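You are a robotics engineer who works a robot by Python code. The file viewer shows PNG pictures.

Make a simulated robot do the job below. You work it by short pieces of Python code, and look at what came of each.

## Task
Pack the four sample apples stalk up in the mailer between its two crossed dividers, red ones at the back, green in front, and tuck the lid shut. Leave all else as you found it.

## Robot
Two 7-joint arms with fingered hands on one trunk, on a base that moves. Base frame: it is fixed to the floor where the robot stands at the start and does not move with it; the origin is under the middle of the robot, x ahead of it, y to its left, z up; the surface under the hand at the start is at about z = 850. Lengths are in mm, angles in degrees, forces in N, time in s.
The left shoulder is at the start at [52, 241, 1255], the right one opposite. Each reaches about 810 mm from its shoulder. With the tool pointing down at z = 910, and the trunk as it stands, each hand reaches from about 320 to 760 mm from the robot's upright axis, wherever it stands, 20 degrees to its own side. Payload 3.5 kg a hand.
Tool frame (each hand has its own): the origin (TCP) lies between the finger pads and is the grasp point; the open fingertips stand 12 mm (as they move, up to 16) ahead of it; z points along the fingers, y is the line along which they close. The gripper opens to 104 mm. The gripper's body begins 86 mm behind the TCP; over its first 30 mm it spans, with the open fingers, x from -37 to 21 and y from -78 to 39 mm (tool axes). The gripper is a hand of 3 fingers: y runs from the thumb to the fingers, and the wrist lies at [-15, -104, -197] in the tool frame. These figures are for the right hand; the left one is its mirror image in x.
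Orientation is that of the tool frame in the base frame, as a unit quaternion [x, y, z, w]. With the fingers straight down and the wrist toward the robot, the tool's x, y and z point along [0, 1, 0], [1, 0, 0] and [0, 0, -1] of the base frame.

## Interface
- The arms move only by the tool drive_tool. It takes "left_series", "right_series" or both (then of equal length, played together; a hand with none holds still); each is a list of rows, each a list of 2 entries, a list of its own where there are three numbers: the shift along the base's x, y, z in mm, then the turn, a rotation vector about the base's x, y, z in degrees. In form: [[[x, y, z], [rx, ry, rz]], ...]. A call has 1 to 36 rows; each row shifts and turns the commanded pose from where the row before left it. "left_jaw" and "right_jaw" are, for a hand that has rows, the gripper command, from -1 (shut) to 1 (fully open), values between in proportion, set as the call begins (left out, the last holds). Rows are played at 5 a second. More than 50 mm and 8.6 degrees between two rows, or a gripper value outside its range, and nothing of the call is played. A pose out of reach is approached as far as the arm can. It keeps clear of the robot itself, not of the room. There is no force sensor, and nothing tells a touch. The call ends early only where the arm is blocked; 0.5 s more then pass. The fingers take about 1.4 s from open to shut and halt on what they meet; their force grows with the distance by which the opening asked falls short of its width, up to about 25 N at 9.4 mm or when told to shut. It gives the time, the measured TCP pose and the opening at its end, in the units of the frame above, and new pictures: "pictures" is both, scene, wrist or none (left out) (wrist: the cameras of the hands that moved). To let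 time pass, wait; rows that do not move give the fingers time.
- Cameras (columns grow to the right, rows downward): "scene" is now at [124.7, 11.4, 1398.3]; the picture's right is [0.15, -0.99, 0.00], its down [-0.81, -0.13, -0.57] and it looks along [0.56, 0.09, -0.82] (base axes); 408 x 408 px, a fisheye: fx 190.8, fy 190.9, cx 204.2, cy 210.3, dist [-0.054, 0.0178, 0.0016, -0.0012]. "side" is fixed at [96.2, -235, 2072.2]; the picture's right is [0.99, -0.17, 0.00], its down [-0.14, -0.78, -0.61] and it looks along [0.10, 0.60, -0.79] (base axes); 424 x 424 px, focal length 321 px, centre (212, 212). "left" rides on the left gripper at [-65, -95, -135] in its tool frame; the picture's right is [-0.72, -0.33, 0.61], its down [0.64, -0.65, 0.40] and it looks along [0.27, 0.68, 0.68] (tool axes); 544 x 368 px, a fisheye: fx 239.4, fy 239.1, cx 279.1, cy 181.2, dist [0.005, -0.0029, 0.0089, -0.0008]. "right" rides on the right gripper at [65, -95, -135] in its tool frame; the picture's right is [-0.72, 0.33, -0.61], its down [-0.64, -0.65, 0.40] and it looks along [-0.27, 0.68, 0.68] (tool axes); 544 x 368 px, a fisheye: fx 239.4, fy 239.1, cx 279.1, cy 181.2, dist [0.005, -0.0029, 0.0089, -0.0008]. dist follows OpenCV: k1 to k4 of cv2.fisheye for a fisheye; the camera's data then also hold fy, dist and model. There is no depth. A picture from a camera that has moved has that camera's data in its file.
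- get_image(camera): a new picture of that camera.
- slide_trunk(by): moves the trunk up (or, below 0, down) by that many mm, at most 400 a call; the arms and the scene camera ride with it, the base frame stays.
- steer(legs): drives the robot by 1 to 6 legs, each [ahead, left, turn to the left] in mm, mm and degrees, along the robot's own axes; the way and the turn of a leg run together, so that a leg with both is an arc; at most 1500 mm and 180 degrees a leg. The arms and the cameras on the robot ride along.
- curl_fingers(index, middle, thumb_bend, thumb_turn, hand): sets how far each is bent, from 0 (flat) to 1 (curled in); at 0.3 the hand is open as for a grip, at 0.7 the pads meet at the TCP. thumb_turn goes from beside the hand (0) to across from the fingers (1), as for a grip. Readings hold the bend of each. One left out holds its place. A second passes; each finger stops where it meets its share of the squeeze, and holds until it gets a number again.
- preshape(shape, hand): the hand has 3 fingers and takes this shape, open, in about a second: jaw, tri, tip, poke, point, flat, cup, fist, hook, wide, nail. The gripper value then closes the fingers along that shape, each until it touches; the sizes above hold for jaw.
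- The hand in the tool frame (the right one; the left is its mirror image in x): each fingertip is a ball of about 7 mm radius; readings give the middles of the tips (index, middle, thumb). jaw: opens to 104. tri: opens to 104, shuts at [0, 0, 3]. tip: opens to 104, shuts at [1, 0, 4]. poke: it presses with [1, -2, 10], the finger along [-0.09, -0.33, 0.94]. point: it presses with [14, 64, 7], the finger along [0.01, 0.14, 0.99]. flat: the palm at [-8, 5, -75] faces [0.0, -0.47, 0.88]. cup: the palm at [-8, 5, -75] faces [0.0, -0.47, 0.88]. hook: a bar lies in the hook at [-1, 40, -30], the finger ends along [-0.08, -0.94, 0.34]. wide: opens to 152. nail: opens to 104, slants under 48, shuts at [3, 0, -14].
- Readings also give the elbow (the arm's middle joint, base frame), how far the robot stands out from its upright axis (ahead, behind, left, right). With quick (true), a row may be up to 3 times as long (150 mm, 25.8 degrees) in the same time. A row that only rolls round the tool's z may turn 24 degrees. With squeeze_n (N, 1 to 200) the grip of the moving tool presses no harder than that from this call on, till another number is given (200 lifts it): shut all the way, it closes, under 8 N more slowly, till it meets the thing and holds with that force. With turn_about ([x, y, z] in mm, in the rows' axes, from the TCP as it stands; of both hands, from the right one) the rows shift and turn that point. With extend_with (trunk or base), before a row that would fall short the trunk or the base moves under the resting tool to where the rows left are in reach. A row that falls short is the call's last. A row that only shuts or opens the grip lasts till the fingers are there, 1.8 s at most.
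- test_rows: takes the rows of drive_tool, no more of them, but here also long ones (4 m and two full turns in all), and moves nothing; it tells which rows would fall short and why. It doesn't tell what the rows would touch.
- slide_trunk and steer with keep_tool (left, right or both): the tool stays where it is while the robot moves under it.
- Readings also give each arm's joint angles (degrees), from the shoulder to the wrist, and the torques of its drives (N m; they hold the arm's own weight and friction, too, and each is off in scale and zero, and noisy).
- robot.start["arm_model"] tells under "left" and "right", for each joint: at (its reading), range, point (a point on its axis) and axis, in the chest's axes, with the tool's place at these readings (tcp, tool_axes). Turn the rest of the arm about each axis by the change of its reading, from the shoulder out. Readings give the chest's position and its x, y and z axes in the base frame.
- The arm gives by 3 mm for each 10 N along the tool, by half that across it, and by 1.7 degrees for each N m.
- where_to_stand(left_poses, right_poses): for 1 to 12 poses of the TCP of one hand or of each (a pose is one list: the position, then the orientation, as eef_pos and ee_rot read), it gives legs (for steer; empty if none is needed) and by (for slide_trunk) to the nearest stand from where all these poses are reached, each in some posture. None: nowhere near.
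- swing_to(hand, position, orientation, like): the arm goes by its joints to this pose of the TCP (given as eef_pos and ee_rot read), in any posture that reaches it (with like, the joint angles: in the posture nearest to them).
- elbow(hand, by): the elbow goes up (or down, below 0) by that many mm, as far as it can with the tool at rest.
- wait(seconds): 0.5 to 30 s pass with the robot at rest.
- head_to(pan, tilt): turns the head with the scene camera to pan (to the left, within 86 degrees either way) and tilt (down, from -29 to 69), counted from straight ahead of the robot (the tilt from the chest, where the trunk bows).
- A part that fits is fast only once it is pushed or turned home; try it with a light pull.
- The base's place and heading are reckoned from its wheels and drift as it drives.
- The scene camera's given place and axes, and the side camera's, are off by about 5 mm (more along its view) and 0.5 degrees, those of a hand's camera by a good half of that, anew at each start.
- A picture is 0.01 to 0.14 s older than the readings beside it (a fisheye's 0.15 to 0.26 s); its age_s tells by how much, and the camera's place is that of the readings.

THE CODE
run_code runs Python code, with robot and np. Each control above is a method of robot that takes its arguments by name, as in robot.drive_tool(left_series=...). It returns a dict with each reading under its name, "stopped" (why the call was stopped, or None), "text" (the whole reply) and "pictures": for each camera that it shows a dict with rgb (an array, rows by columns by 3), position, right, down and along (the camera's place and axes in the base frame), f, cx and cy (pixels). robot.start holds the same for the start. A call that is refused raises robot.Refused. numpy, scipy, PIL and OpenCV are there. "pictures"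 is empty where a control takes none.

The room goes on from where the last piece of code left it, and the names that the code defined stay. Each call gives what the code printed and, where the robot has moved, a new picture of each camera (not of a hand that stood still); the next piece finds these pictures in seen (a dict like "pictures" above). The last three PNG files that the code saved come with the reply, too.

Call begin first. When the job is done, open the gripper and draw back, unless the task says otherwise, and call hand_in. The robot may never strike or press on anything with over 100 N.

Request:
begin()

```text
The code runs in /workdir/runs/start0.
time: 0.0
left_eef_pos: [356.6, 347.7, 1035.7]
left_ee_rot: [0.707, 0.707, -0.001, 0.001]
left_gripper_width: 103.5
left_shape: jaw
left_bend: [0.3, 0.3, 0.3, 0.97]
left_fingertips: [[-5.8, 57.7, 3.7], [10.0, 59.2, 3.6], [-0.4, -60.4, 2.2]]
left_joint angles: [-4.5, 55.1, 21.7, 143.8, 52.5, -92.3, 32.5]
left_joint torques: [3.68, 6.89, 3.78, 1.79, -0.18, 0.53, 0.03]
left_elbow: [48.8, 495.5, 1088.4]
right_eef_pos: [477.2, -27.3, 1072.6]
right_ee_rot: [0.707, 0.707, 0.0, 0.0]
right_gripper_width: 103.5
right_shape: jaw
right_bend: [0.3, 0.3, 0.3, 0.97]
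right_fingertips: [[6.2, 58.1, 2.2], [-11.3, 59.4, 3.7], [0.3, -59.8, 1.9]]
right_joint angles: [86.2, 19.6, -77.6, 110.7, -132.3, 99.1, -97.3]
right_joint torques: [8.75, 0.43, 4.49, 0.11, -0.52, -0.07, -0.01]
right_elbow: [343.3, -314.7, 1217.3]
trunk travel left (down, up): [-351.0, 403.0]
robot x, y, heading: [0.7, -0.9, -0.1]
stands out: [554.0, 240.0, 572.0, 374.0]
chest position: [31.8, -0.4, 1256.9]
chest axes: [[0.9959, 0.0, -0.09], [0.0, 1.0, 0.0], [0.09, 0.0, 0.9959]]
head pan, tilt: [8.9, 55.3]
at 0 s; pictures: scene, right, left, side
```

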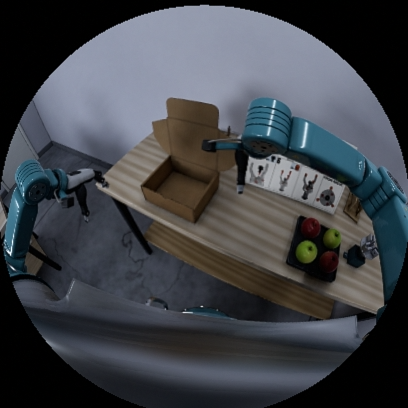

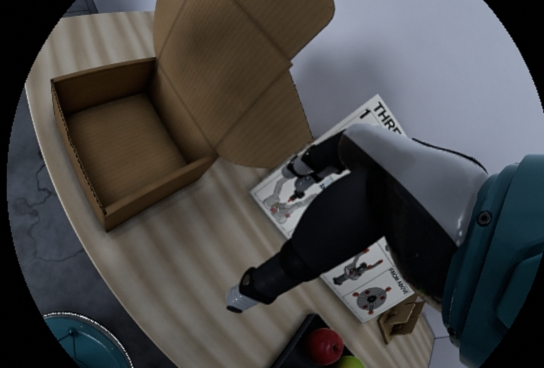

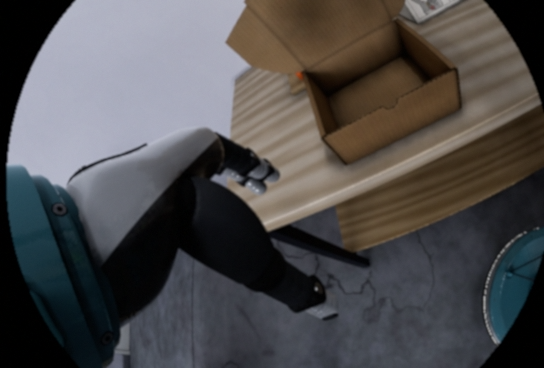

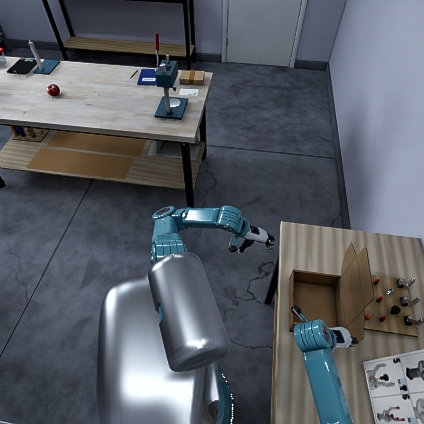

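```python
import numpy as np, cv2, os
from PIL import Image
S=robot.start
print(S.keys())
for k,v in S['pictures'].items():
    print(k,{a:(b if a!='rgb' else b.shape) for a,b in v.items()})
print(S['arm_model'])
def save(p,name,scale=2,crop=None):
    im=p['rgb'] if isinstance(p,dict) else p
    if crop: im=im[crop[1]:crop[3],crop[0]:crop[2]]
    im=cv2.resize(np.ascontiguousarray(im),None,fx=scale,fy=scale,interpolation=cv2.INTER_CUBIC)
    Image.fromarray(im).save(name)
save(S['pictures']['scene'],'a.png',3)
save(S['pictures']['right'],'b.png',2)
save(S['pictures']['side'],'c.png',3)
print(os.getcwd())
```

```text
dict_keys(['stopped', 'text', 'time', 'left_eef_pos', 'left_ee_rot', 'left_gripper_width', 'left_shape', 'left_bend', 'left_fingertips', 'left_joint angles', 'left_joint torques', 'left_elbow', 'right_eef_pos', 'right_ee_rot', 'right_gripper_width', 'right_shape', 'right_bend', 'right_fingertips', 'right_joint angles', 'right_joint torques', 'right_elbow', 'trunk travel left (down, up)', 'robot x, y, heading', 'stands out', 'chest position', 'chest axes', 'head pan, tilt', 'pictures', 'arm_model'])
scene {'position': array([ 124.7,   11.4, 1398.3]), 'right': array([ 0.1539, -0.9881,  0.    ]), 'down': array([-0.812 , -0.1265, -0.5698]), 'along': array([ 0.563 ,  0.0877, -0.8218]), 'f': 190.8, 'cx': 204.2, 'cy': 210.3, 'fy': 190.9, 'dist': array([-0.054 ,  0.0178,  0.0016, -0.0012]), 'model': 'fisheye', 'age_s': 0.162, 'rgb': (408, 408, 3)}
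right {'position': array([ 382.3,   37.4, 1206.9]), 'right': array([ 0.3264, -0.7183,  0.6144]), 'down': array([-0.6524, -0.6415, -0.4034]), 'along': array([ 0.684 , -0.2691, -0.6781]), 'f': 239.4, 'cx': 279.1, 'cy': 181.2, 'fy': 239.1, 'dist': array([ 0.005 , -0.0029,  0.0089, -0.0008]), 'model': 'fisheye', 'age_s': 0.173, 'rgb': (368, 544, 3)}
left {'position': array([ 261.3,  283.4, 1170.2]), 'right': array([-0.3258, -0.7199, -0.6129]), 'down': array([-0.6534,  0.64  , -0.4044]), 'along': array([ 0.6833,  0.2687, -0.6789]), 'f': 239.4, 'cx': 279.1, 'cy': 181.2, 'fy': 239.1, 'dist': array([ 0.005 , -0.0029,  0.0089, -0.0008]), 'model': 'fisheye', 'age_s': 0.205, 'rgb': (368, 544, 3)}
side {'position': array([  96.2, -235. , 2072.2]), 'right': array([ 0.9853, -0.1709,  0.    ]), 'down': array([-0.1355, -0.7809, -0.6098]), 'along': array([ 0.1042,  0.6008, -0.7926]), 'f': 321.1, 'cx': 212.0, 'cy': 212.0, 'age_s': 0.08, 'rgb': (424, 424, 3)}
{'left': {'at': [-4.55, 55.09, 21.73, 143.81, 52.52, -92.34, 32.5], 'range': [[-66.0, 170.0], [-23.0, 147.0], [-147.0, 147.0], [2.0, 144.0], [-164.0, 164.0], [-115.0, 115.0], [-172.0, 172.0]], 'point': [[20.0, 173.5, 0.0], [20.0, 240.5, 0.0], [15.9, 314.7, -51.6], [33.6, 493.9, -165.5], [108.1, 464.9, -116.8], [221.2, 363.3, -4.0], [258.1, 363.3, -44.8]], 'axis': [[0.0, -1.0, 0.0], [0.9969, 0.0, -0.0793], [0.0454, -0.8201, 0.5704], [0.3087, -0.5316, -0.7888], [-0.5976, 0.5368, -0.5956], [-0.3994, -0.8434, -0.3594], [-0.6702, 0.0012, 0.7421]], 'slides': [False, False, False, False, False, False, False], 'tcp': [342.7, 348.0, -191.2], 'tool_axes': [[0.0008, 1.0, -0.0009], [0.9961, -0.0007, 0.0886], [0.0886, -0.0009, -0.9961]]}, 'right': {'at': [86.2, 19.61, -77.6, 110.69, -132.26, 99.12, -97.34], 'range': [[-66.0, 170.0], [-23.0, 147.0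], [-147.0, 147.0], [2.0, 144.0], [-164.0, 164.0], [-115.0, 115.0], [-172.0, 172.0]], 'point': [[20.0, -173.5, 0.0], [20.0, -240.5, 0.0], [105.0, -270.9, -5.7], [313.3, -315.3, -13.3], [340.9, -227.7, 5.0], [338.4, -42.3, 43.2], [375.4, -42.3, 2.5]], 'axis': [[0.0, -1.0, 0.0], [-0.0664, 0.0, -0.9978], [0.9399, -0.3356, -0.0625], [-0.0071, -0.2022, 0.9793], [-0.0128, 0.9793, 0.2021], [-0.7352, 0.1278, -0.6657], [0.6712, 0.0, -0.7413]], 'slides': [False, False, False, False, False, False, False], 'tcp': [460.2, -27.2, -143.8], 'tool_axes': [[0.0, 1.0, 0.0], [0.996, 0.0, 0.0899], [0.0899, 0.0, -0.996]]}}
/workdir/runs/start0
at 0 s; pictures: a.png, b.png, c.png
```

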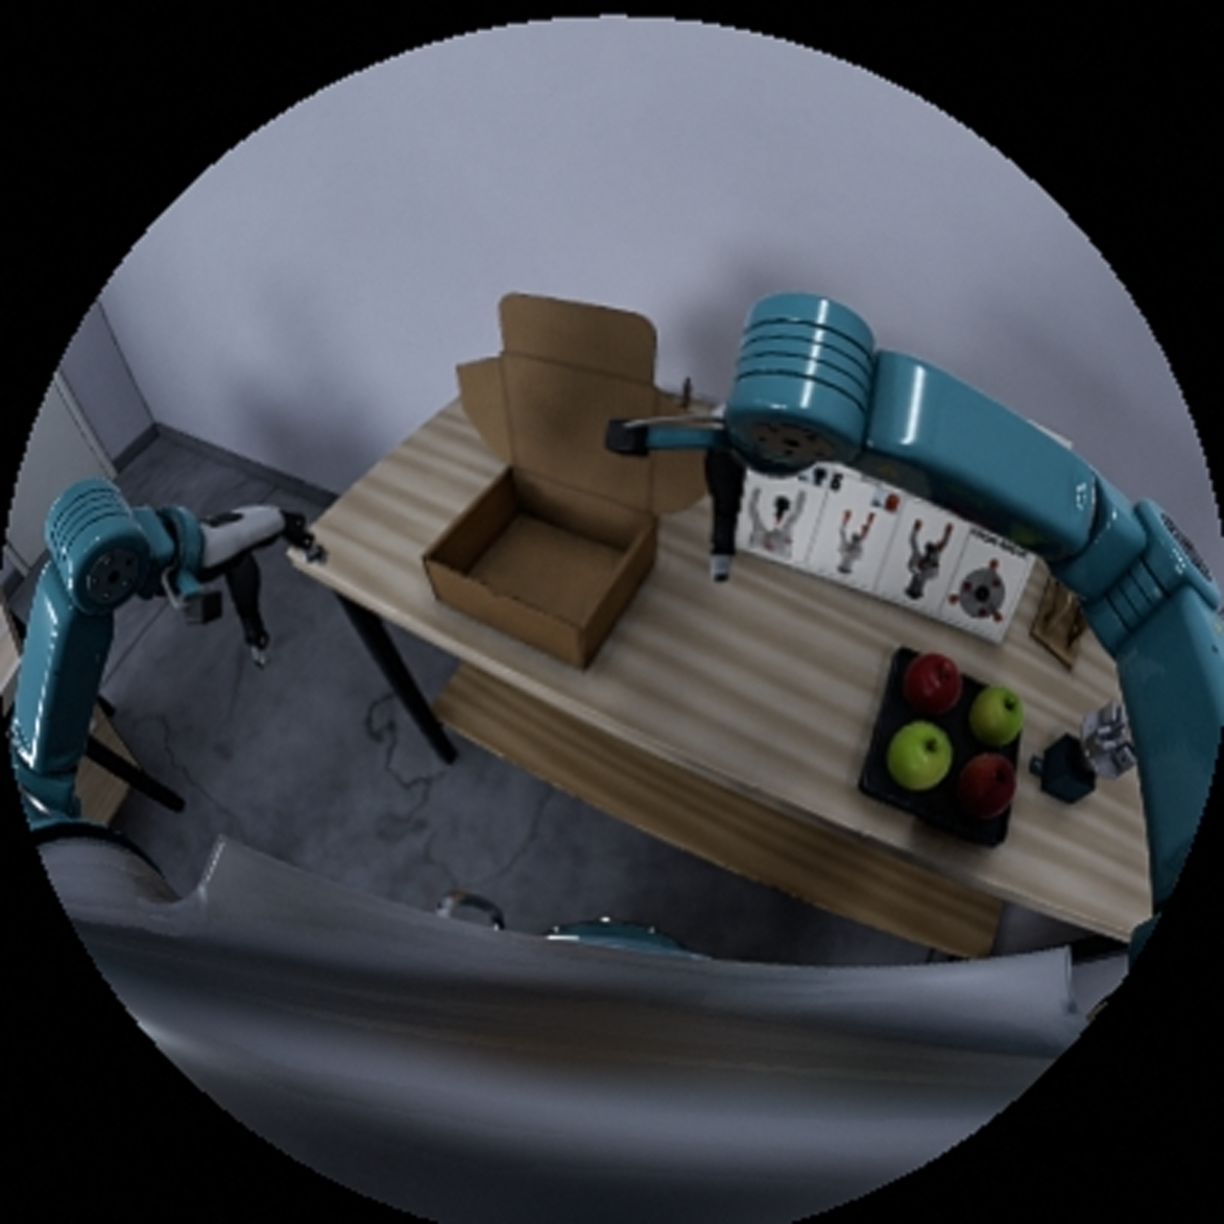

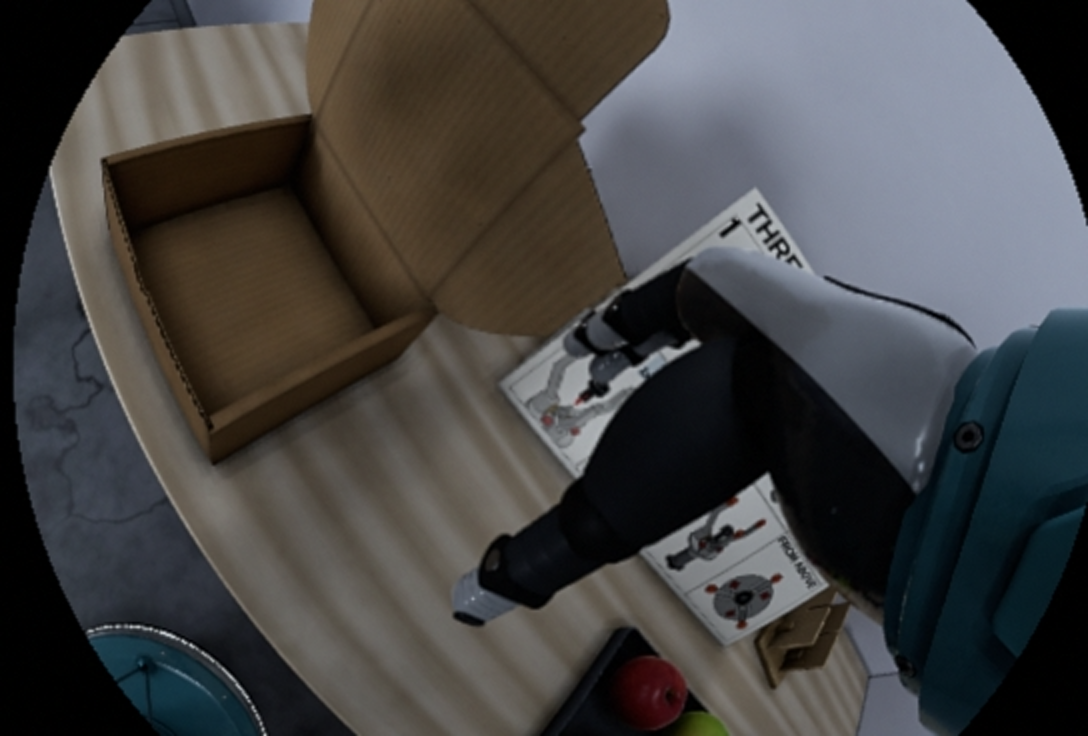

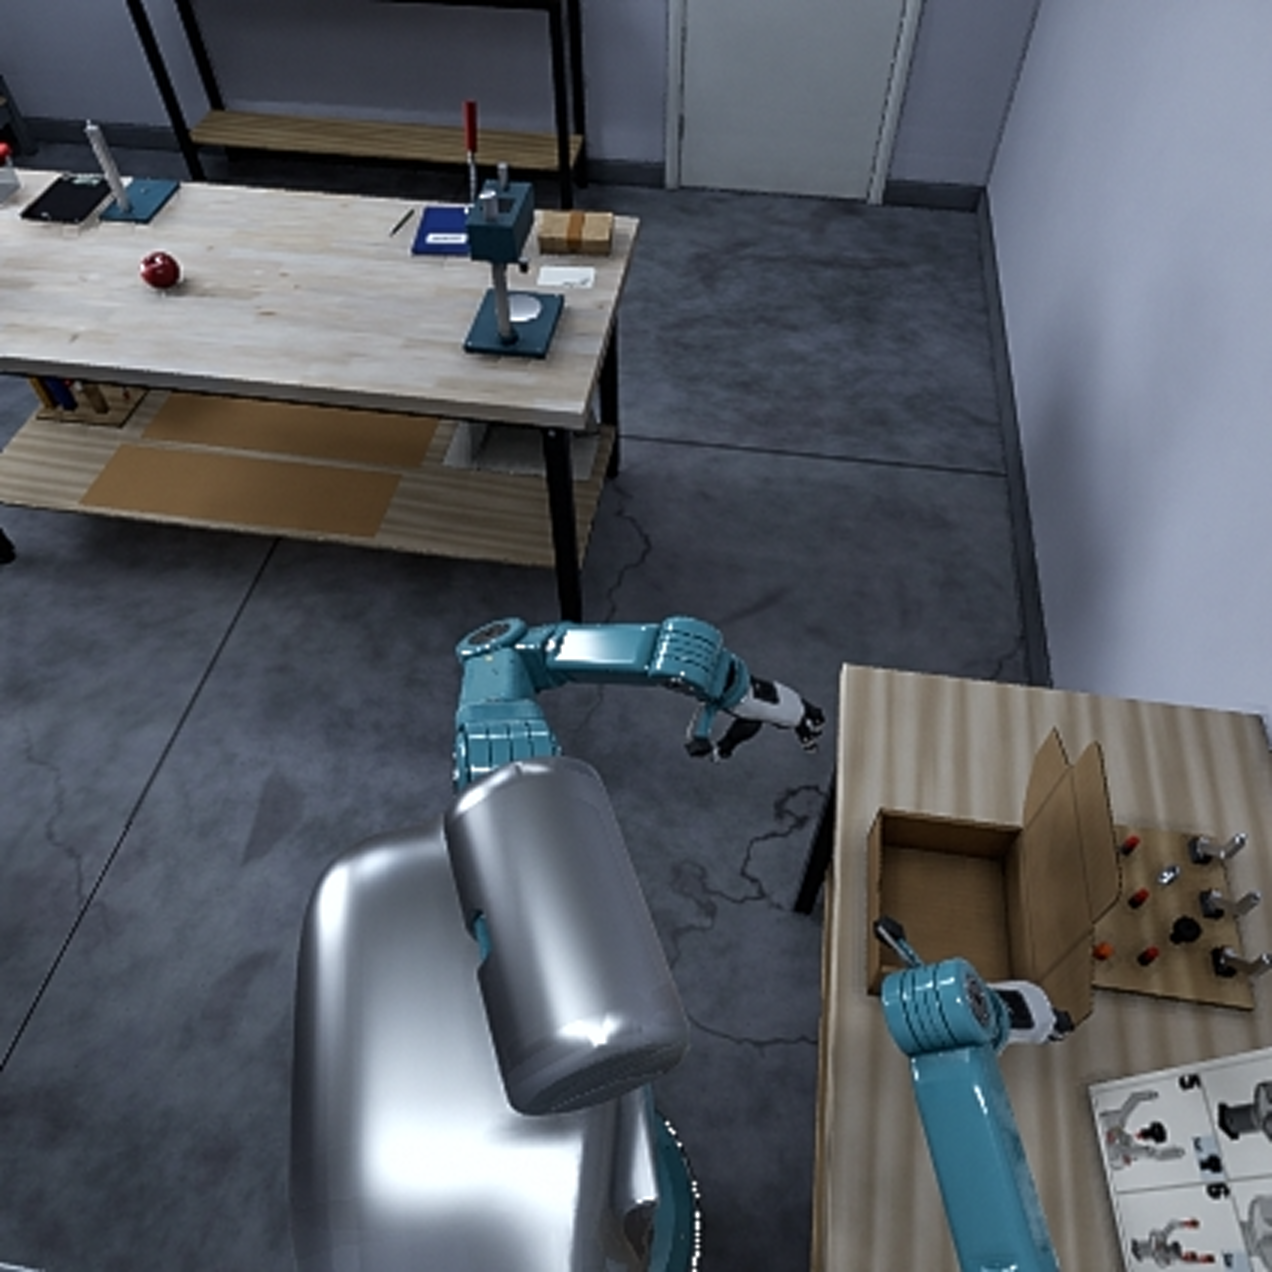

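```python
from scipy.spatial.transform import Rotation as Rot
np.set_printoptions(precision=1,suppress=True,linewidth=150)
def camR(p): return np.array([p['right'],p['down'],p['along']]).T
def proj(p,P):
    P=np.asarray(P,float); q=(P-p['position'])@camR(p)
    x,y,z=q[...,0],q[...,1],q[...,2]
    if p.get('model')=='fisheye':
        r=np.hypot(x,y)+1e-9; th=np.arctan2(r,z); k=p['dist']
        thd=th*(1+k[0]*th**2+k[1]*th**4+k[2]*th**6+k[3]*th**8)
        return np.stack([p['cx']+p['f']*thd*x/r,p['cy']+p['fy']*thd*y/r],-1)
    return np.stack([p['cx']+p['f']*x/z,p['cy']+p['f']*y/z],-1)
def ray(p,u,v):
    if p.get('model')=='fisheye':
        a=(u-p['cx'])/p['f']; b=(v-p['cy'])/p['fy']; thd=np.hypot(a,b)+1e-12; k=p['dist']; th=thd
        for i in range(30): th=thd/(1+k[0]*th**2+k[1]*th**4+k[2]*th**6+k[3]*th**8)
        d=np.array([np.sin(th)*a/thd,np.sin(th)*b/thd,np.cos(th)])
    else:
        d=np.array([(u-p['cx'])/p['f'],(v-p['cy'])/p['f'],1]); d/=np.linalg.norm(d)
    return camR(p)@d
def onz(p,u,v,z):
    d=ray(p,u,v); return p['position']+d*(z-p['position'][2])/d[2]
def tri(*obs):
    A=np.zeros((3,3)); b=np.zeros(3); L=[]
    for p,u,v in obs:
        d=ray(p,u,v); M=np.eye(3)-np.outer(d,d); A+=M; b+=M@p['position']; L.append((M,p['position']))
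    X=np.linalg.solve(A,b); return X,[round(float(np.linalg.norm(M@(X-o))),1) for M,o in L]
def look(p,target,fov=40,size=800,up=(0,0,1),gain=1.0):
    # virtual pinhole camera aimed at target
    a=np.asarray(target,float)-p['position']; a/=np.linalg.norm(a)
    r=np.cross(a,up); r/=np.linalg.norm(r); d=np.cross(a,r)
    f=size/2/np.tan(np.radians(fov/2))
    U,V=np.meshgrid(np.arange(size),np.arange(size))
    D=a+((U-size/2)/f)[...,None]*r+((V-size/2)/f)[...,None]*d
    m=proj(p,p['position']+D*100).astype(np.float32)
    im=cv2.remap(np.ascontiguousarray(p['rgb']),m[...,0],m[...,1],cv2.INTER_CUBIC)
    if gain!=1: im=(255*(im/255.)**(1/gain)).astype(np.uint8)
    return dict(position=p['position'],right=r,down=d,along=a,f=f,cx=size/2,cy=size/2,rgb=im)
def show(v,name,segs=(),pts=(),grid=True):
    im=np.ascontiguousarray(v['rgb']).copy()
    for A,B in segs:
        P=np.linspace(A,B,20); q=proj(v,P)
        cv2.polylines(im,[np.round(q*16).astype(np.int32)],False,(0,255,255),1,cv2.LINE_AA,4)
    for P in pts:
        q=proj(v,P); cv2.circle(im,(int(round(q[0])),int(round(q[1]))),3,(255,0,255),1)
    if grid:
        h,w=im.shape[:2]
        for x in range(0,w,100):
            for y in range(0,h,100):
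                cv2.drawMarker(im,(x,y),(255,255,0),cv2.MARKER_CROSS,5,1)
    Image.fromarray(im).save(name)
def ortho(p,x0,x1,y0,y1,z,s=2,name=None,gain=1.0,step=50):
    # up = +x, left = +y
    ys=np.arange(y1,y0,-1/s); xs=np.arange(x1,x0,-1/s)
    Y,X=np.meshgrid(ys,xs); m=proj(p,np.stack([X,Y,np.full_like(X,z)],-1)).astype(np.float32)
    im=cv2.remap(np.ascontiguousarray(p['rgb']),m[...,0],m[...,1],cv2.INTER_CUBIC)
    if gain!=1: im=(255*(im/255.)**(1/gain)).astype(np.uint8)
    if name:
        im2=im.copy()
        for x in np.arange(np.ceil(x0/step)*step,x1,step):
            cv2.putText(im2,str(int(x)),(2,int((x1-x)*s)+4),cv2.FONT_HERSHEY_SIMPLEX,0.4,(0,255,255),1)
            for y in np.arange(np.ceil(y0/step)*step,y1,step):
                cv2.drawMarker(im2,(int((y1-y)*s),int((x1-x)*s)),(0,255,255),cv2.MARKER_CROSS,5,1)
        for y in np.arange(np.ceil(y0/step)*step,y1,step):
            cv2.putText(im2,str(int(y)),(int((y1-y)*s)-12,12),cv2.FONT_HERSHEY_SIMPLEX,0.4,(0,255,255),1)
        Image.fromarray(im2).save(name)
    return im
P0=S['pictures']
r=robot.head_to(pan=-40,tilt=45)
print(r['text'])
p=r['pictures']['scene']
save(p,'a.png',3)
ortho(P0['scene'],250,1050,-900,500,850,s=1,name='b.png',gain=1.3,step=100)
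```

```text
time: 1.6
left_eef_pos: [356.6, 347.7, 1035.7]
left_ee_rot: [0.707, 0.707, -0.001, 0.001]
left_gripper_width: 103.5
left_shape: jaw
left_bend: [0.3, 0.3, 0.3, 0.97]
left_fingertips: [[-5.8, 57.7, 3.7], [10.0, 59.2, 3.6], [-0.4, -60.4, 2.2]]
left_joint angles: [-4.5, 55.1, 21.7, 143.8, 52.5, -92.3, 32.5]
left_joint torques: [3.63, 6.9, 3.76, 1.85, -0.15, 0.52, 0.04]
left_elbow: [48.8, 495.5, 1088.4]
right_eef_pos: [477.2, -27.3, 1072.6]
right_ee_rot: [0.707, 0.707, 0.0, 0.0]
right_gripper_width: 103.5
right_shape: jaw
right_bend: [0.3, 0.3, 0.3, 0.97]
right_fingertips: [[6.2, 58.1, 2.2], [-11.3, 59.4, 3.7], [0.3, -59.8, 1.9]]
right_joint angles: [86.2, 19.6, -77.6, 110.7, -132.3, 99.1, -97.3]
right_joint torques: [9.12, 0.54, 4.64, 0.5, -0.58, -0.14, -0.02]
right_elbow: [343.3, -314.7, 1217.3]
trunk travel left (down, up): [-351.0, 403.0]
robot x, y, heading: [0.7, -0.9, -0.1]
stands out: [554.0, 240.0, 572.0, 374.0]
chest position: [31.8, -0.4, 1256.9]
chest axes: [[0.9959, 0.0, -0.09], [0.0, 1.0, 0.0], [0.09, 0.0, 0.9959]]
head pan, tilt: [-40.0, 45.0]
at 2 s; pictures: scene, side, a.png, b.png
```

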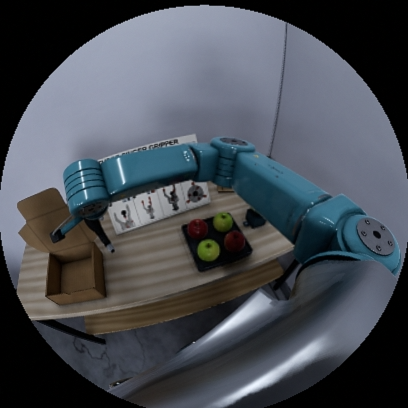

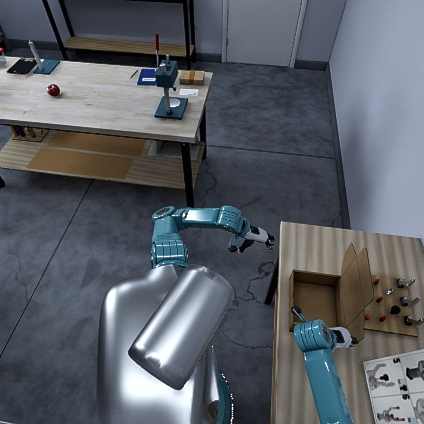

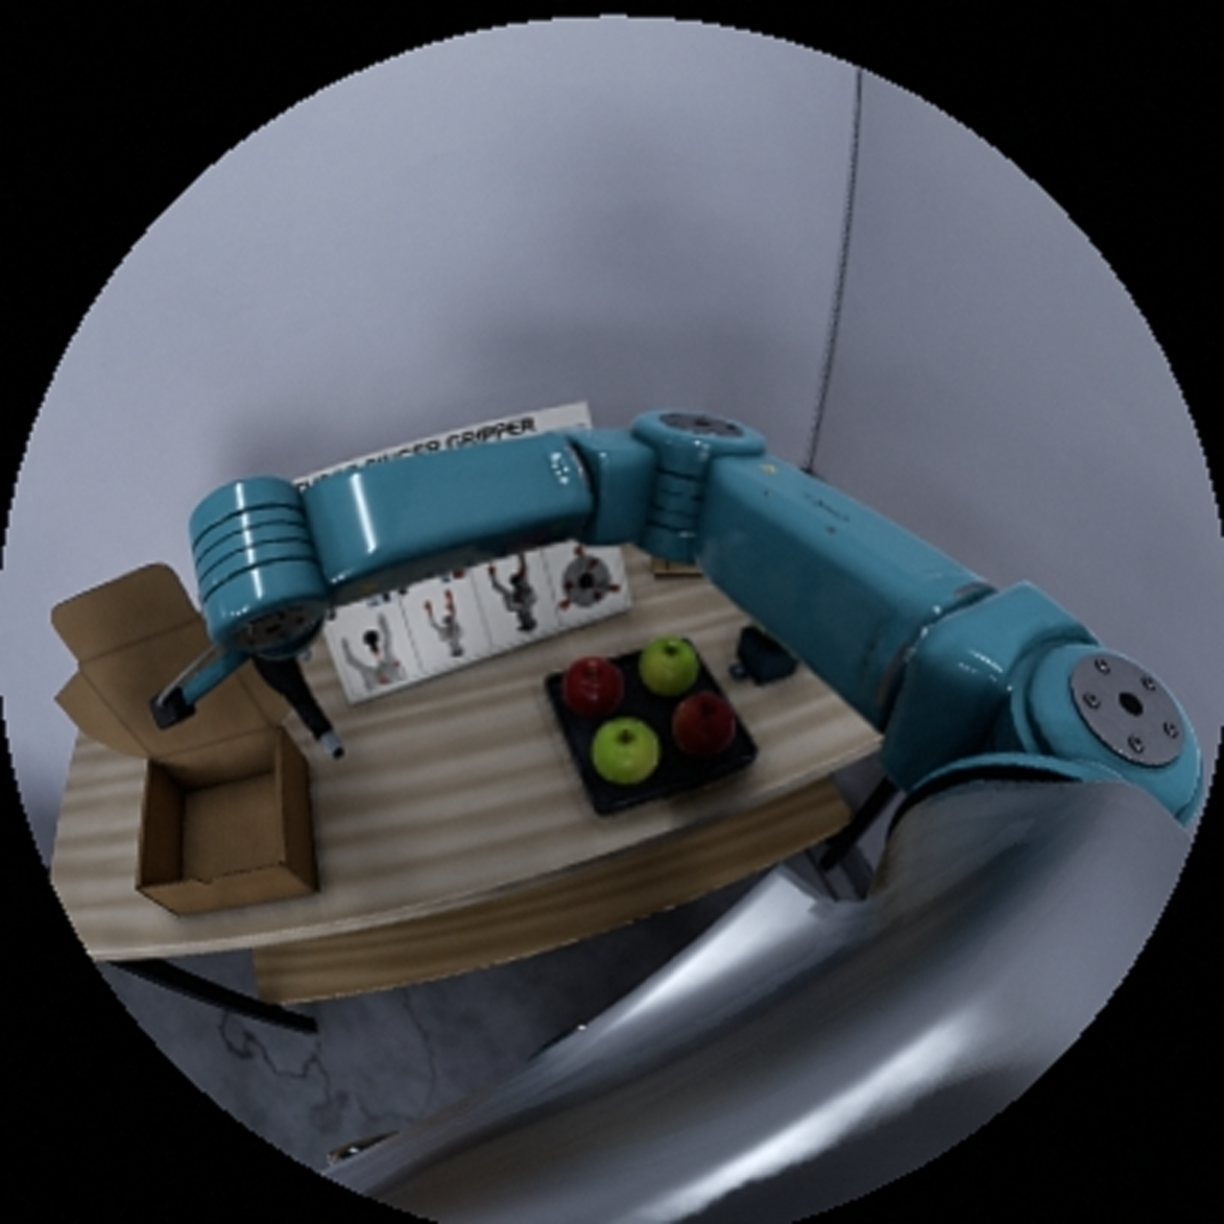

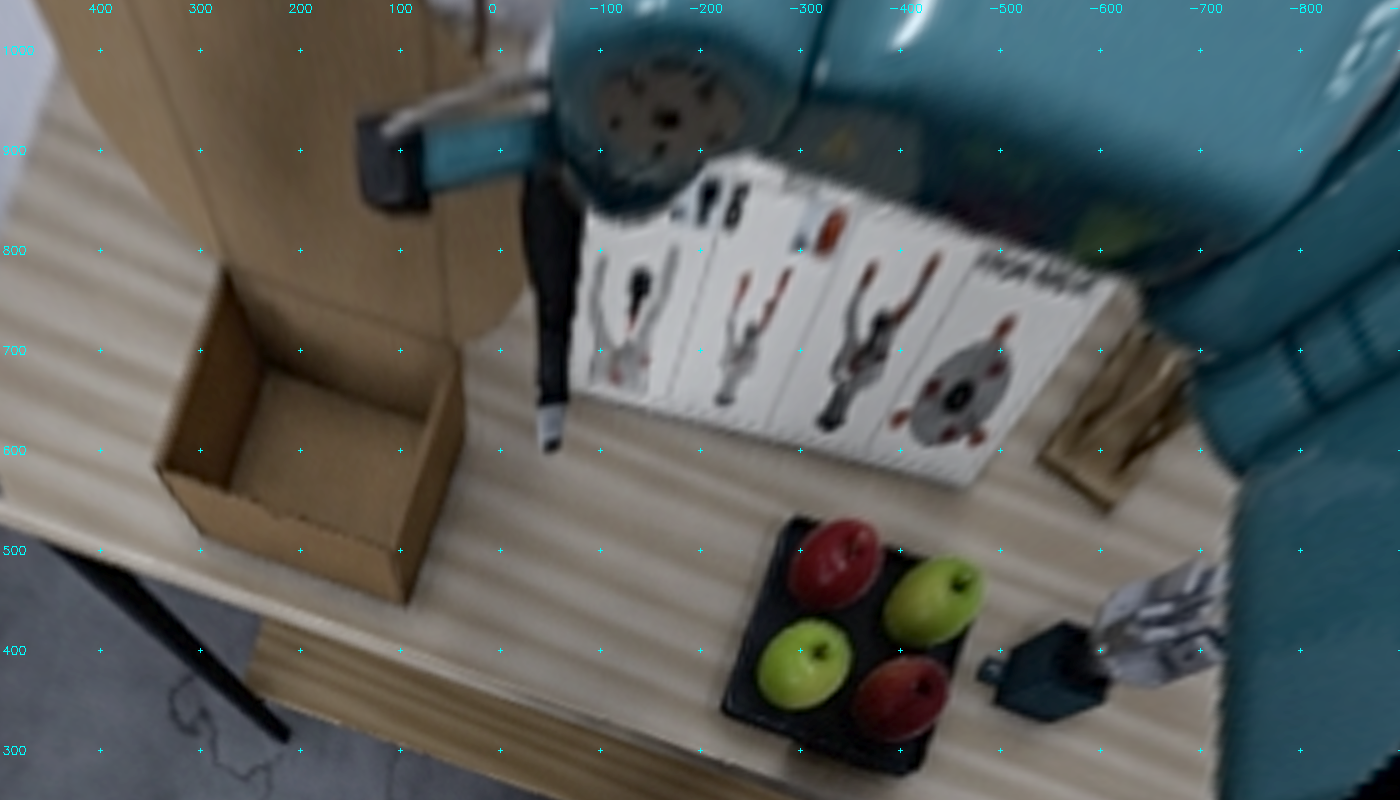

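```python
ST={'r':r}
def upd(r):
    ST['r']=r
    if r.get('stopped'): print('STOPPED:',r['stopped'])
    return r
def pose(h):
    r=ST['r']; return np.array(r[h+'_eef_pos'],float),Rot.from_quat(r[h+'_ee_rot'])
def brief(h=None):
    r=ST['r']
    for hh in (['left','right'] if h is None else [h]):
        p,R=pose(hh)
        print(hh,p,'y',np.round(R.as_matrix()[:,1],3).tolist(),'z',np.round(R.as_matrix()[:,2],3).tolist(),'w',r[hh+'_gripper_width'],'q',r[hh+'_joint angles'],'elb',r[hh+'_elbow'])
    print('t',r['time'],'base',r['robot x, y, heading'],'chest',r['chest position'])
def seg_rows(p0,R0,p1,R1,step=40,ang=7.5,n=None):
    d=np.asarray(p1,float)-p0; w=np.degrees((R1*R0.inv()).as_rotvec())
    if n is None: n=max(1,int(np.ceil(max(np.linalg.norm(d)/step,np.linalg.norm(w)/ang))))
    return [[(d/n).tolist(),(w/n).tolist()] for i in range(n)]
def path_rows(h,wps,step=40,ang=7.5,start=None):
    p,R=pose(h) if start is None else start; rows=[]
    for w in wps:
        p1=np.asarray(w[0],float); R1=w[1] if w[1] is not None else R
        rows+=seg_rows(p,R,p1,R1,w[2] if len(w)>2 else step,ang); p,R=p1,R1
    return rows
def test(h,wps,**k):
    rows=path_rows(h,wps,step=1000,ang=90)
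    t=robot.test_rows(**{h+'_series':rows}); print(t['text'] if isinstance(t,dict) else t); return t
def go(h,wps,step=40,ang=7.5,jaw=None,**k):
    rows=path_rows(h,wps,step,ang)
    for i in range(0,len(rows),36):
        a={h+'_series':rows[i:i+36]}
        if jaw is not None: a[h+'_jaw']=jaw
        r=upd(robot.drive_tool(**a,**k))
        if r['stopped']: break
    e=pose(h)[0]-np.asarray(wps[-1][0]); 
    if np.linalg.norm(e)>2: print('err',e)
    return r
def Rdown(yaw=0,pitch=0,roll=0):
    # tool down, y along heading yaw; pitch>0 swings the fingers forward (toward tool y); roll about the heading
    R0=Rot.from_matrix(np.array([[0,1,0],[1,0,0],[0,0,-1]]).T)
    return Rot.from_euler('z',yaw,degrees=True)*Rot.from_euler('x',roll,degrees=True)*Rot.from_euler('y',-pitch,degrees=True)*R0
def pic(c):
    r=robot.get_image(camera=c)
    return r['pictures'][c] if 'pictures' in r else r
r=upd(robot.drive_tool(left_series=[[[0,0,30],[0,0,0]]]*2,right_series=[[[0,0,25],[0,0,0]]]*2)); brief()
r=upd(robot.steer(legs=[[0,0,-16.8]])); brief()
r=upd(robot.head_to(pan=0,tilt=50))
test('right',[([480,-420,1150],Rdown(-35))])
```

```text
left [ 354.1  347.3 1094.9] y [1.0, -0.0, -0.001] z [-0.001, -0.001, -1.0] w 103.5 q [6.8, 62.8, 22.8, 143.8, 64.6, -98.7, 38.3] elb [82.5, 514.0, 1126.9]
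right [ 477.6  -28.3 1122.5] y [1.0, 0.0, 0.0] z [0.0, 0.0, -1.0] w 103.5 q [93.8, 19.3, -76.0, 109.6, -124.5, 100.8, -97.6] elb [349.1, -314.9, 1254.2]
t 2.4 base [0.7, -0.9, -0.1] chest [31.9, -0.4, 1256.6]
left [ 441.3  231.7 1095.1] y [0.957, -0.29, -0.003] z [-0.003, 0.0, -1.0] w 103.5 q [6.6, 62.7, 23.0, 143.7, 64.6, -98.7, 38.1] elb [226.7, 471.8, 1126.4]
right [ 449.2 -164.  1123.1] y [0.958, -0.287, 0.001] z [0.002, 0.001, -1.0] w 103.5 q [93.7, 19.3, -75.9, 109.6, -124.4, 100.8, -97.7] elb [240.8, -400.6, 1256.2]
t 3.8 base [0.7, -1.1, -16.7] chest [30.4, -8.3, 1256.6]
every row is in reach
right fingertips at the last pose, as now bent (base frame): [[530.0, -448.0, 1146.0], [521.0, -463.0, 1145.0], [431.0, -386.0, 1147.0]]
at 5 s; pictures: scene, right, left, side
```

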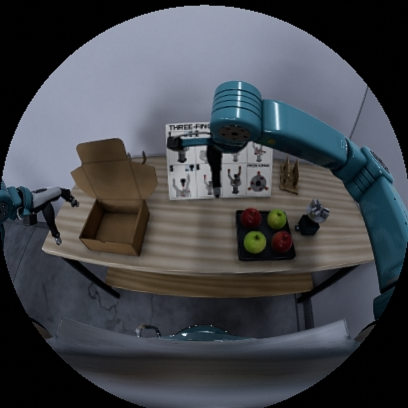

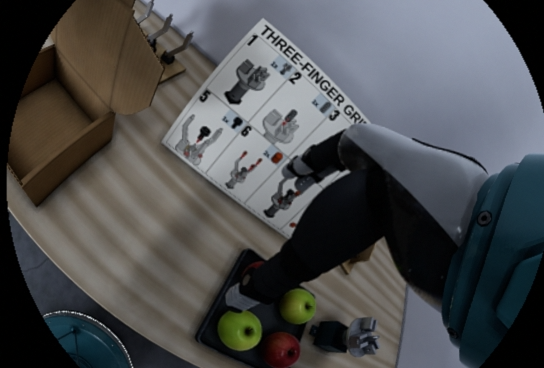

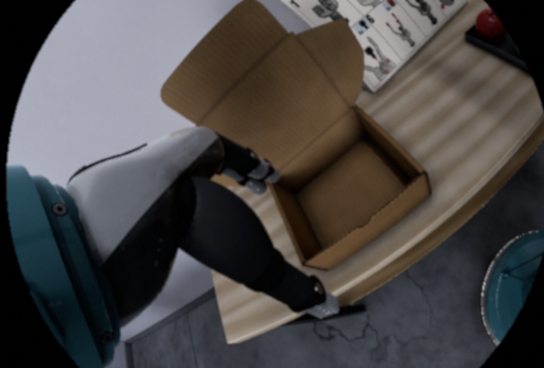

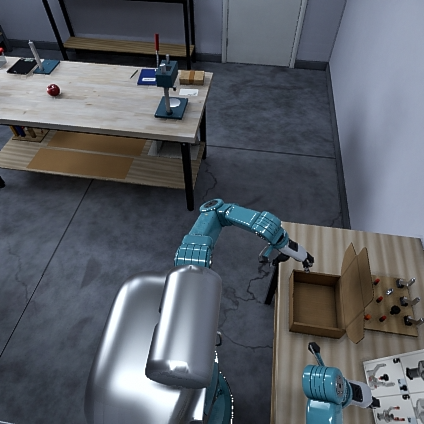

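```python
TH=-16.8; RT=Rot.from_euler('z',TH,degrees=True); RTi=RT.inv()
def T(p):
    q=dict(p)
    for k in ('position','right','down','along'): q[k]=RTi.apply(np.array(p[k],float))
    return q
def pose(h):
    r=ST['r']; return RTi.apply(np.array(r[h+'_eef_pos'],float)),RTi*Rot.from_quat(r[h+'_ee_rot'])
def W(rows): return [[RT.apply(a).tolist(),RT.apply(b).tolist()] for a,b in rows]
def brief(h=None):
    r=ST['r']
    for hh in (['left','right'] if h is None else [h]):
        p,R=pose(hh)
        print(hh,p,'y',np.round(R.as_matrix()[:,1],3).tolist(),'z',np.round(R.as_matrix()[:,2],3).tolist(),'w',r[hh+'_gripper_width'],'q',r[hh+'_joint angles'],'elb',RTi.apply(r[hh+'_elbow']))
    b=r['robot x, y, heading']
    print('t',r['time'],'base',RTi.apply([b[0],b[1],0])[:2],round(b[2]-TH,1),'chest',RTi.apply(r['chest position']))
def test(h,wps,start=None):
    rows=W(path_rows(h,wps,step=1000,ang=90,start=start))
    t=robot.test_rows(**{h+'_series':rows}); print(t['text'] if isinstance(t,dict) else t); return t
def go(h,wps,step=40,ang=7.5,jaw=None,**k):
    rows=W(path_rows(h,wps,step,ang))
    for i in range(0,len(rows),36):
        a={h+'_series':rows[i:i+36]}
        if jaw is not None: a[h+'_jaw']=jaw
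        r=upd(robot.drive_tool(**a,**k))
        if r['stopped']: break
    e=pose(h)[0]-np.asarray(wps[-1][0]); 
    if np.linalg.norm(e)>2: print('err',e)
    return r
def pic(c):
    r=robot.get_image(camera=c)
    return T(r['pictures'][c] if 'pictures' in r else r)
def tips(h):
    p,R=pose(h); return p+R.apply(np.array(ST['r'][h+'_fingertips'],float))
brief()
P1={k:T(v) for k,v in seen.items()}
ortho(P1['scene'],300,1050,-800,700,850,s=1,name='a.png',gain=1.3,step=100)
v=look(P1['scene'],[760,-420,900],fov=25,gain=1.5); show(v,'b.png')
v=look(P1['side'],[560,340,950],fov=25,gain=1.3); show(v,'c.png')
```

```text
left [ 355.   348.2 1095.4] y [1.0, -0.001, -0.003] z [-0.003, -0.0, -1.0] w 103.5 q [6.6, 62.6, 23.0, 143.7, 64.6, -98.7, 38.1] elb [  80.7  517.2 1126.4]
right [ 477.7  -27.3 1123.8] y [1.0, -0.001, 0.0] z [0.0, 0.0, -1.0] w 103.5 q [93.8, 19.3, -75.9, 109.6, -124.4, 100.8, -97.7] elb [ 347.7 -309.2 1253.7]
t 5.3 base [ 1.  -0.9] 0.0 chest [  31.6    0.5 1256.5]
at 5 s; pictures: a.png, b.png, c.png
```

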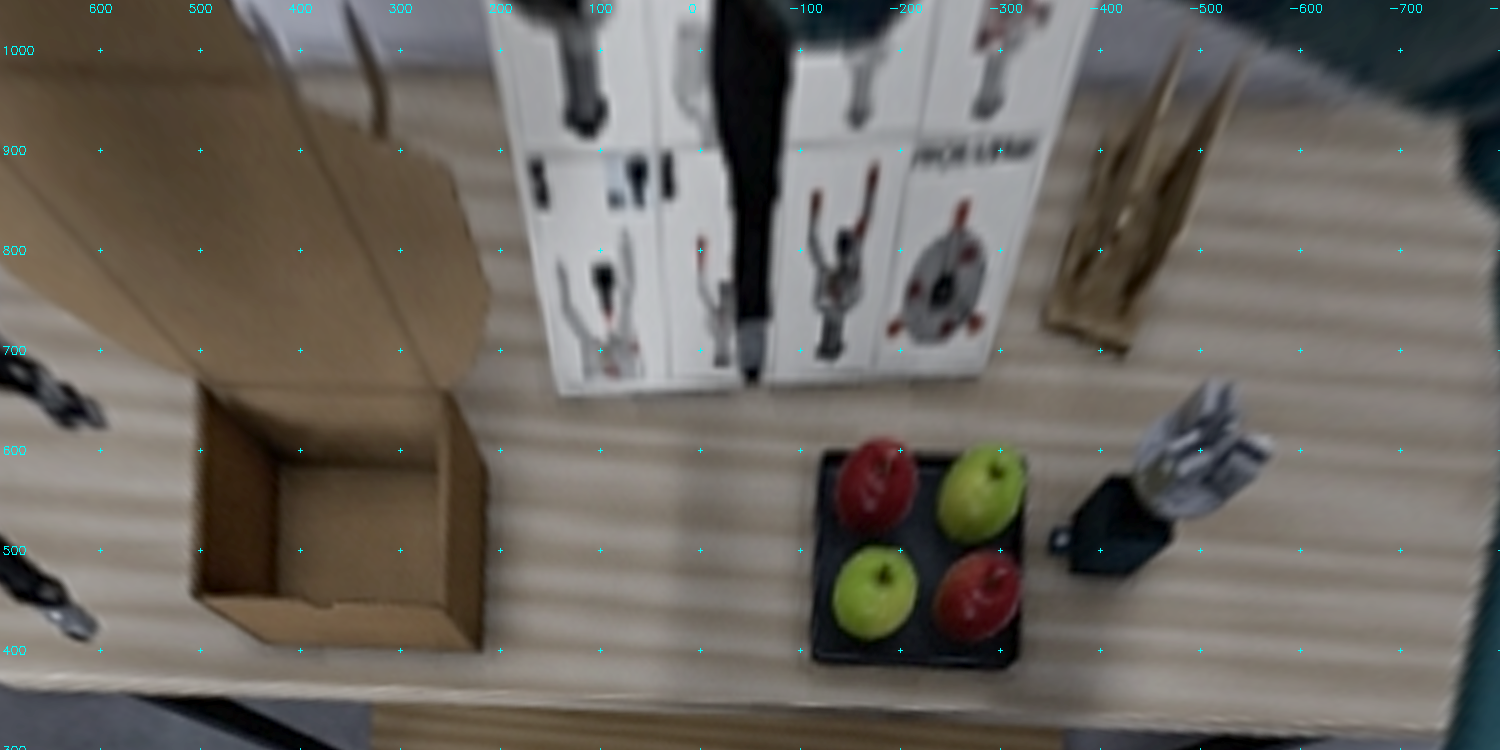

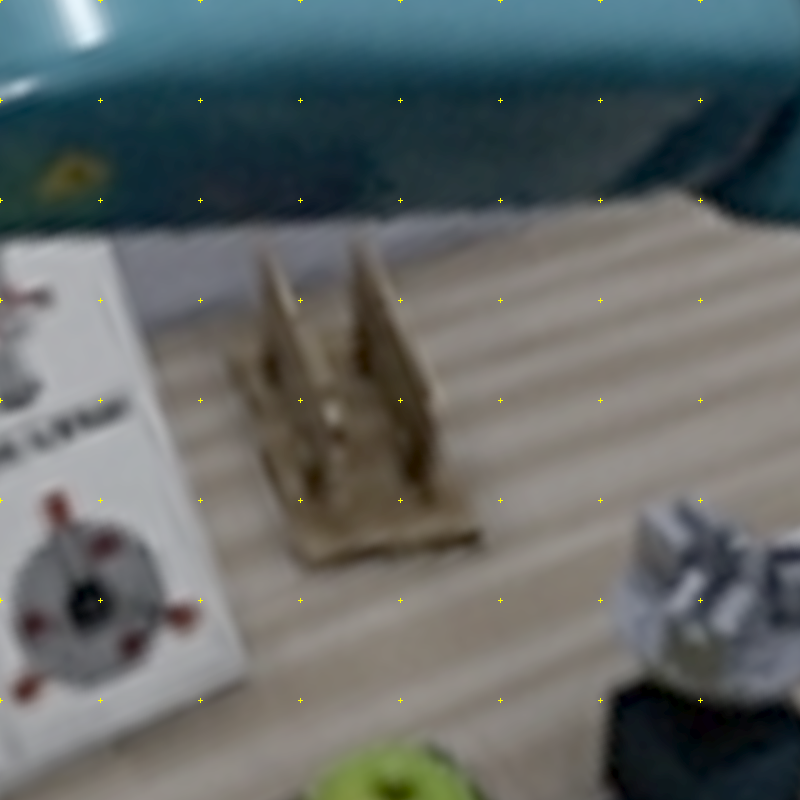

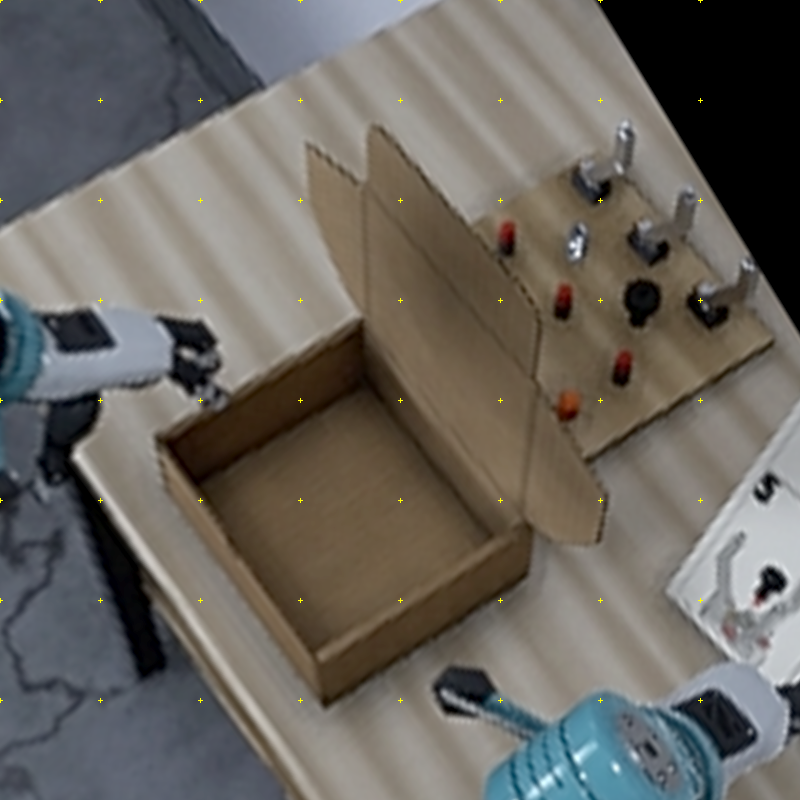

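```python
test('right',[([500,-400,1130],Rdown(0)),([680,-520,1080],Rdown(10))])
r=go('right',[([500,-400,1130],Rdown(0)),([680,-520,1080],Rdown(10))]); brief('right')
pa=pic('right'); save(pa,'a.png',2)
va=look(pa,[810,-410,890],fov=50,gain=1.4); show(va,'b.png')
```

```text
right hand would fall short: row 2 (row 2: joint 7 at its end (1 is at the shoulder); short by 121.0 mm and 5.0 degrees; no clear posture reaches the last pose from here; it does with the base 100.0 mm ahead and 0.0 to the left; it does with the tool turned by [-24.0, -19.0, 0.0] degrees about the base axes; with extend_with the robot looks for a place from which the rows are in reach)
right fingertips at the last pose, as now bent (base frame): [[558.0, -695.0, 1076.0], [557.0, -712.0, 1075.0], [441.0, -687.0, 1077.0]]
err [-100.1   66.8   26.5]
right [ 579.9 -453.2 1106.5] y [0.997, 0.081, 0.002] z [0.002, -0.001, -1.0] w 103.5 q [89.8, 65.0, -72.5, 77.3, -99.6, 65.0, -172.7] elb [ 203.3 -501.  1249.6]
t 8.4 base [ 1.  -0.9] 0.0 chest [  31.7    0.4 1256.2]
at 8 s; pictures: scene, right, side, a.png, b.png
```

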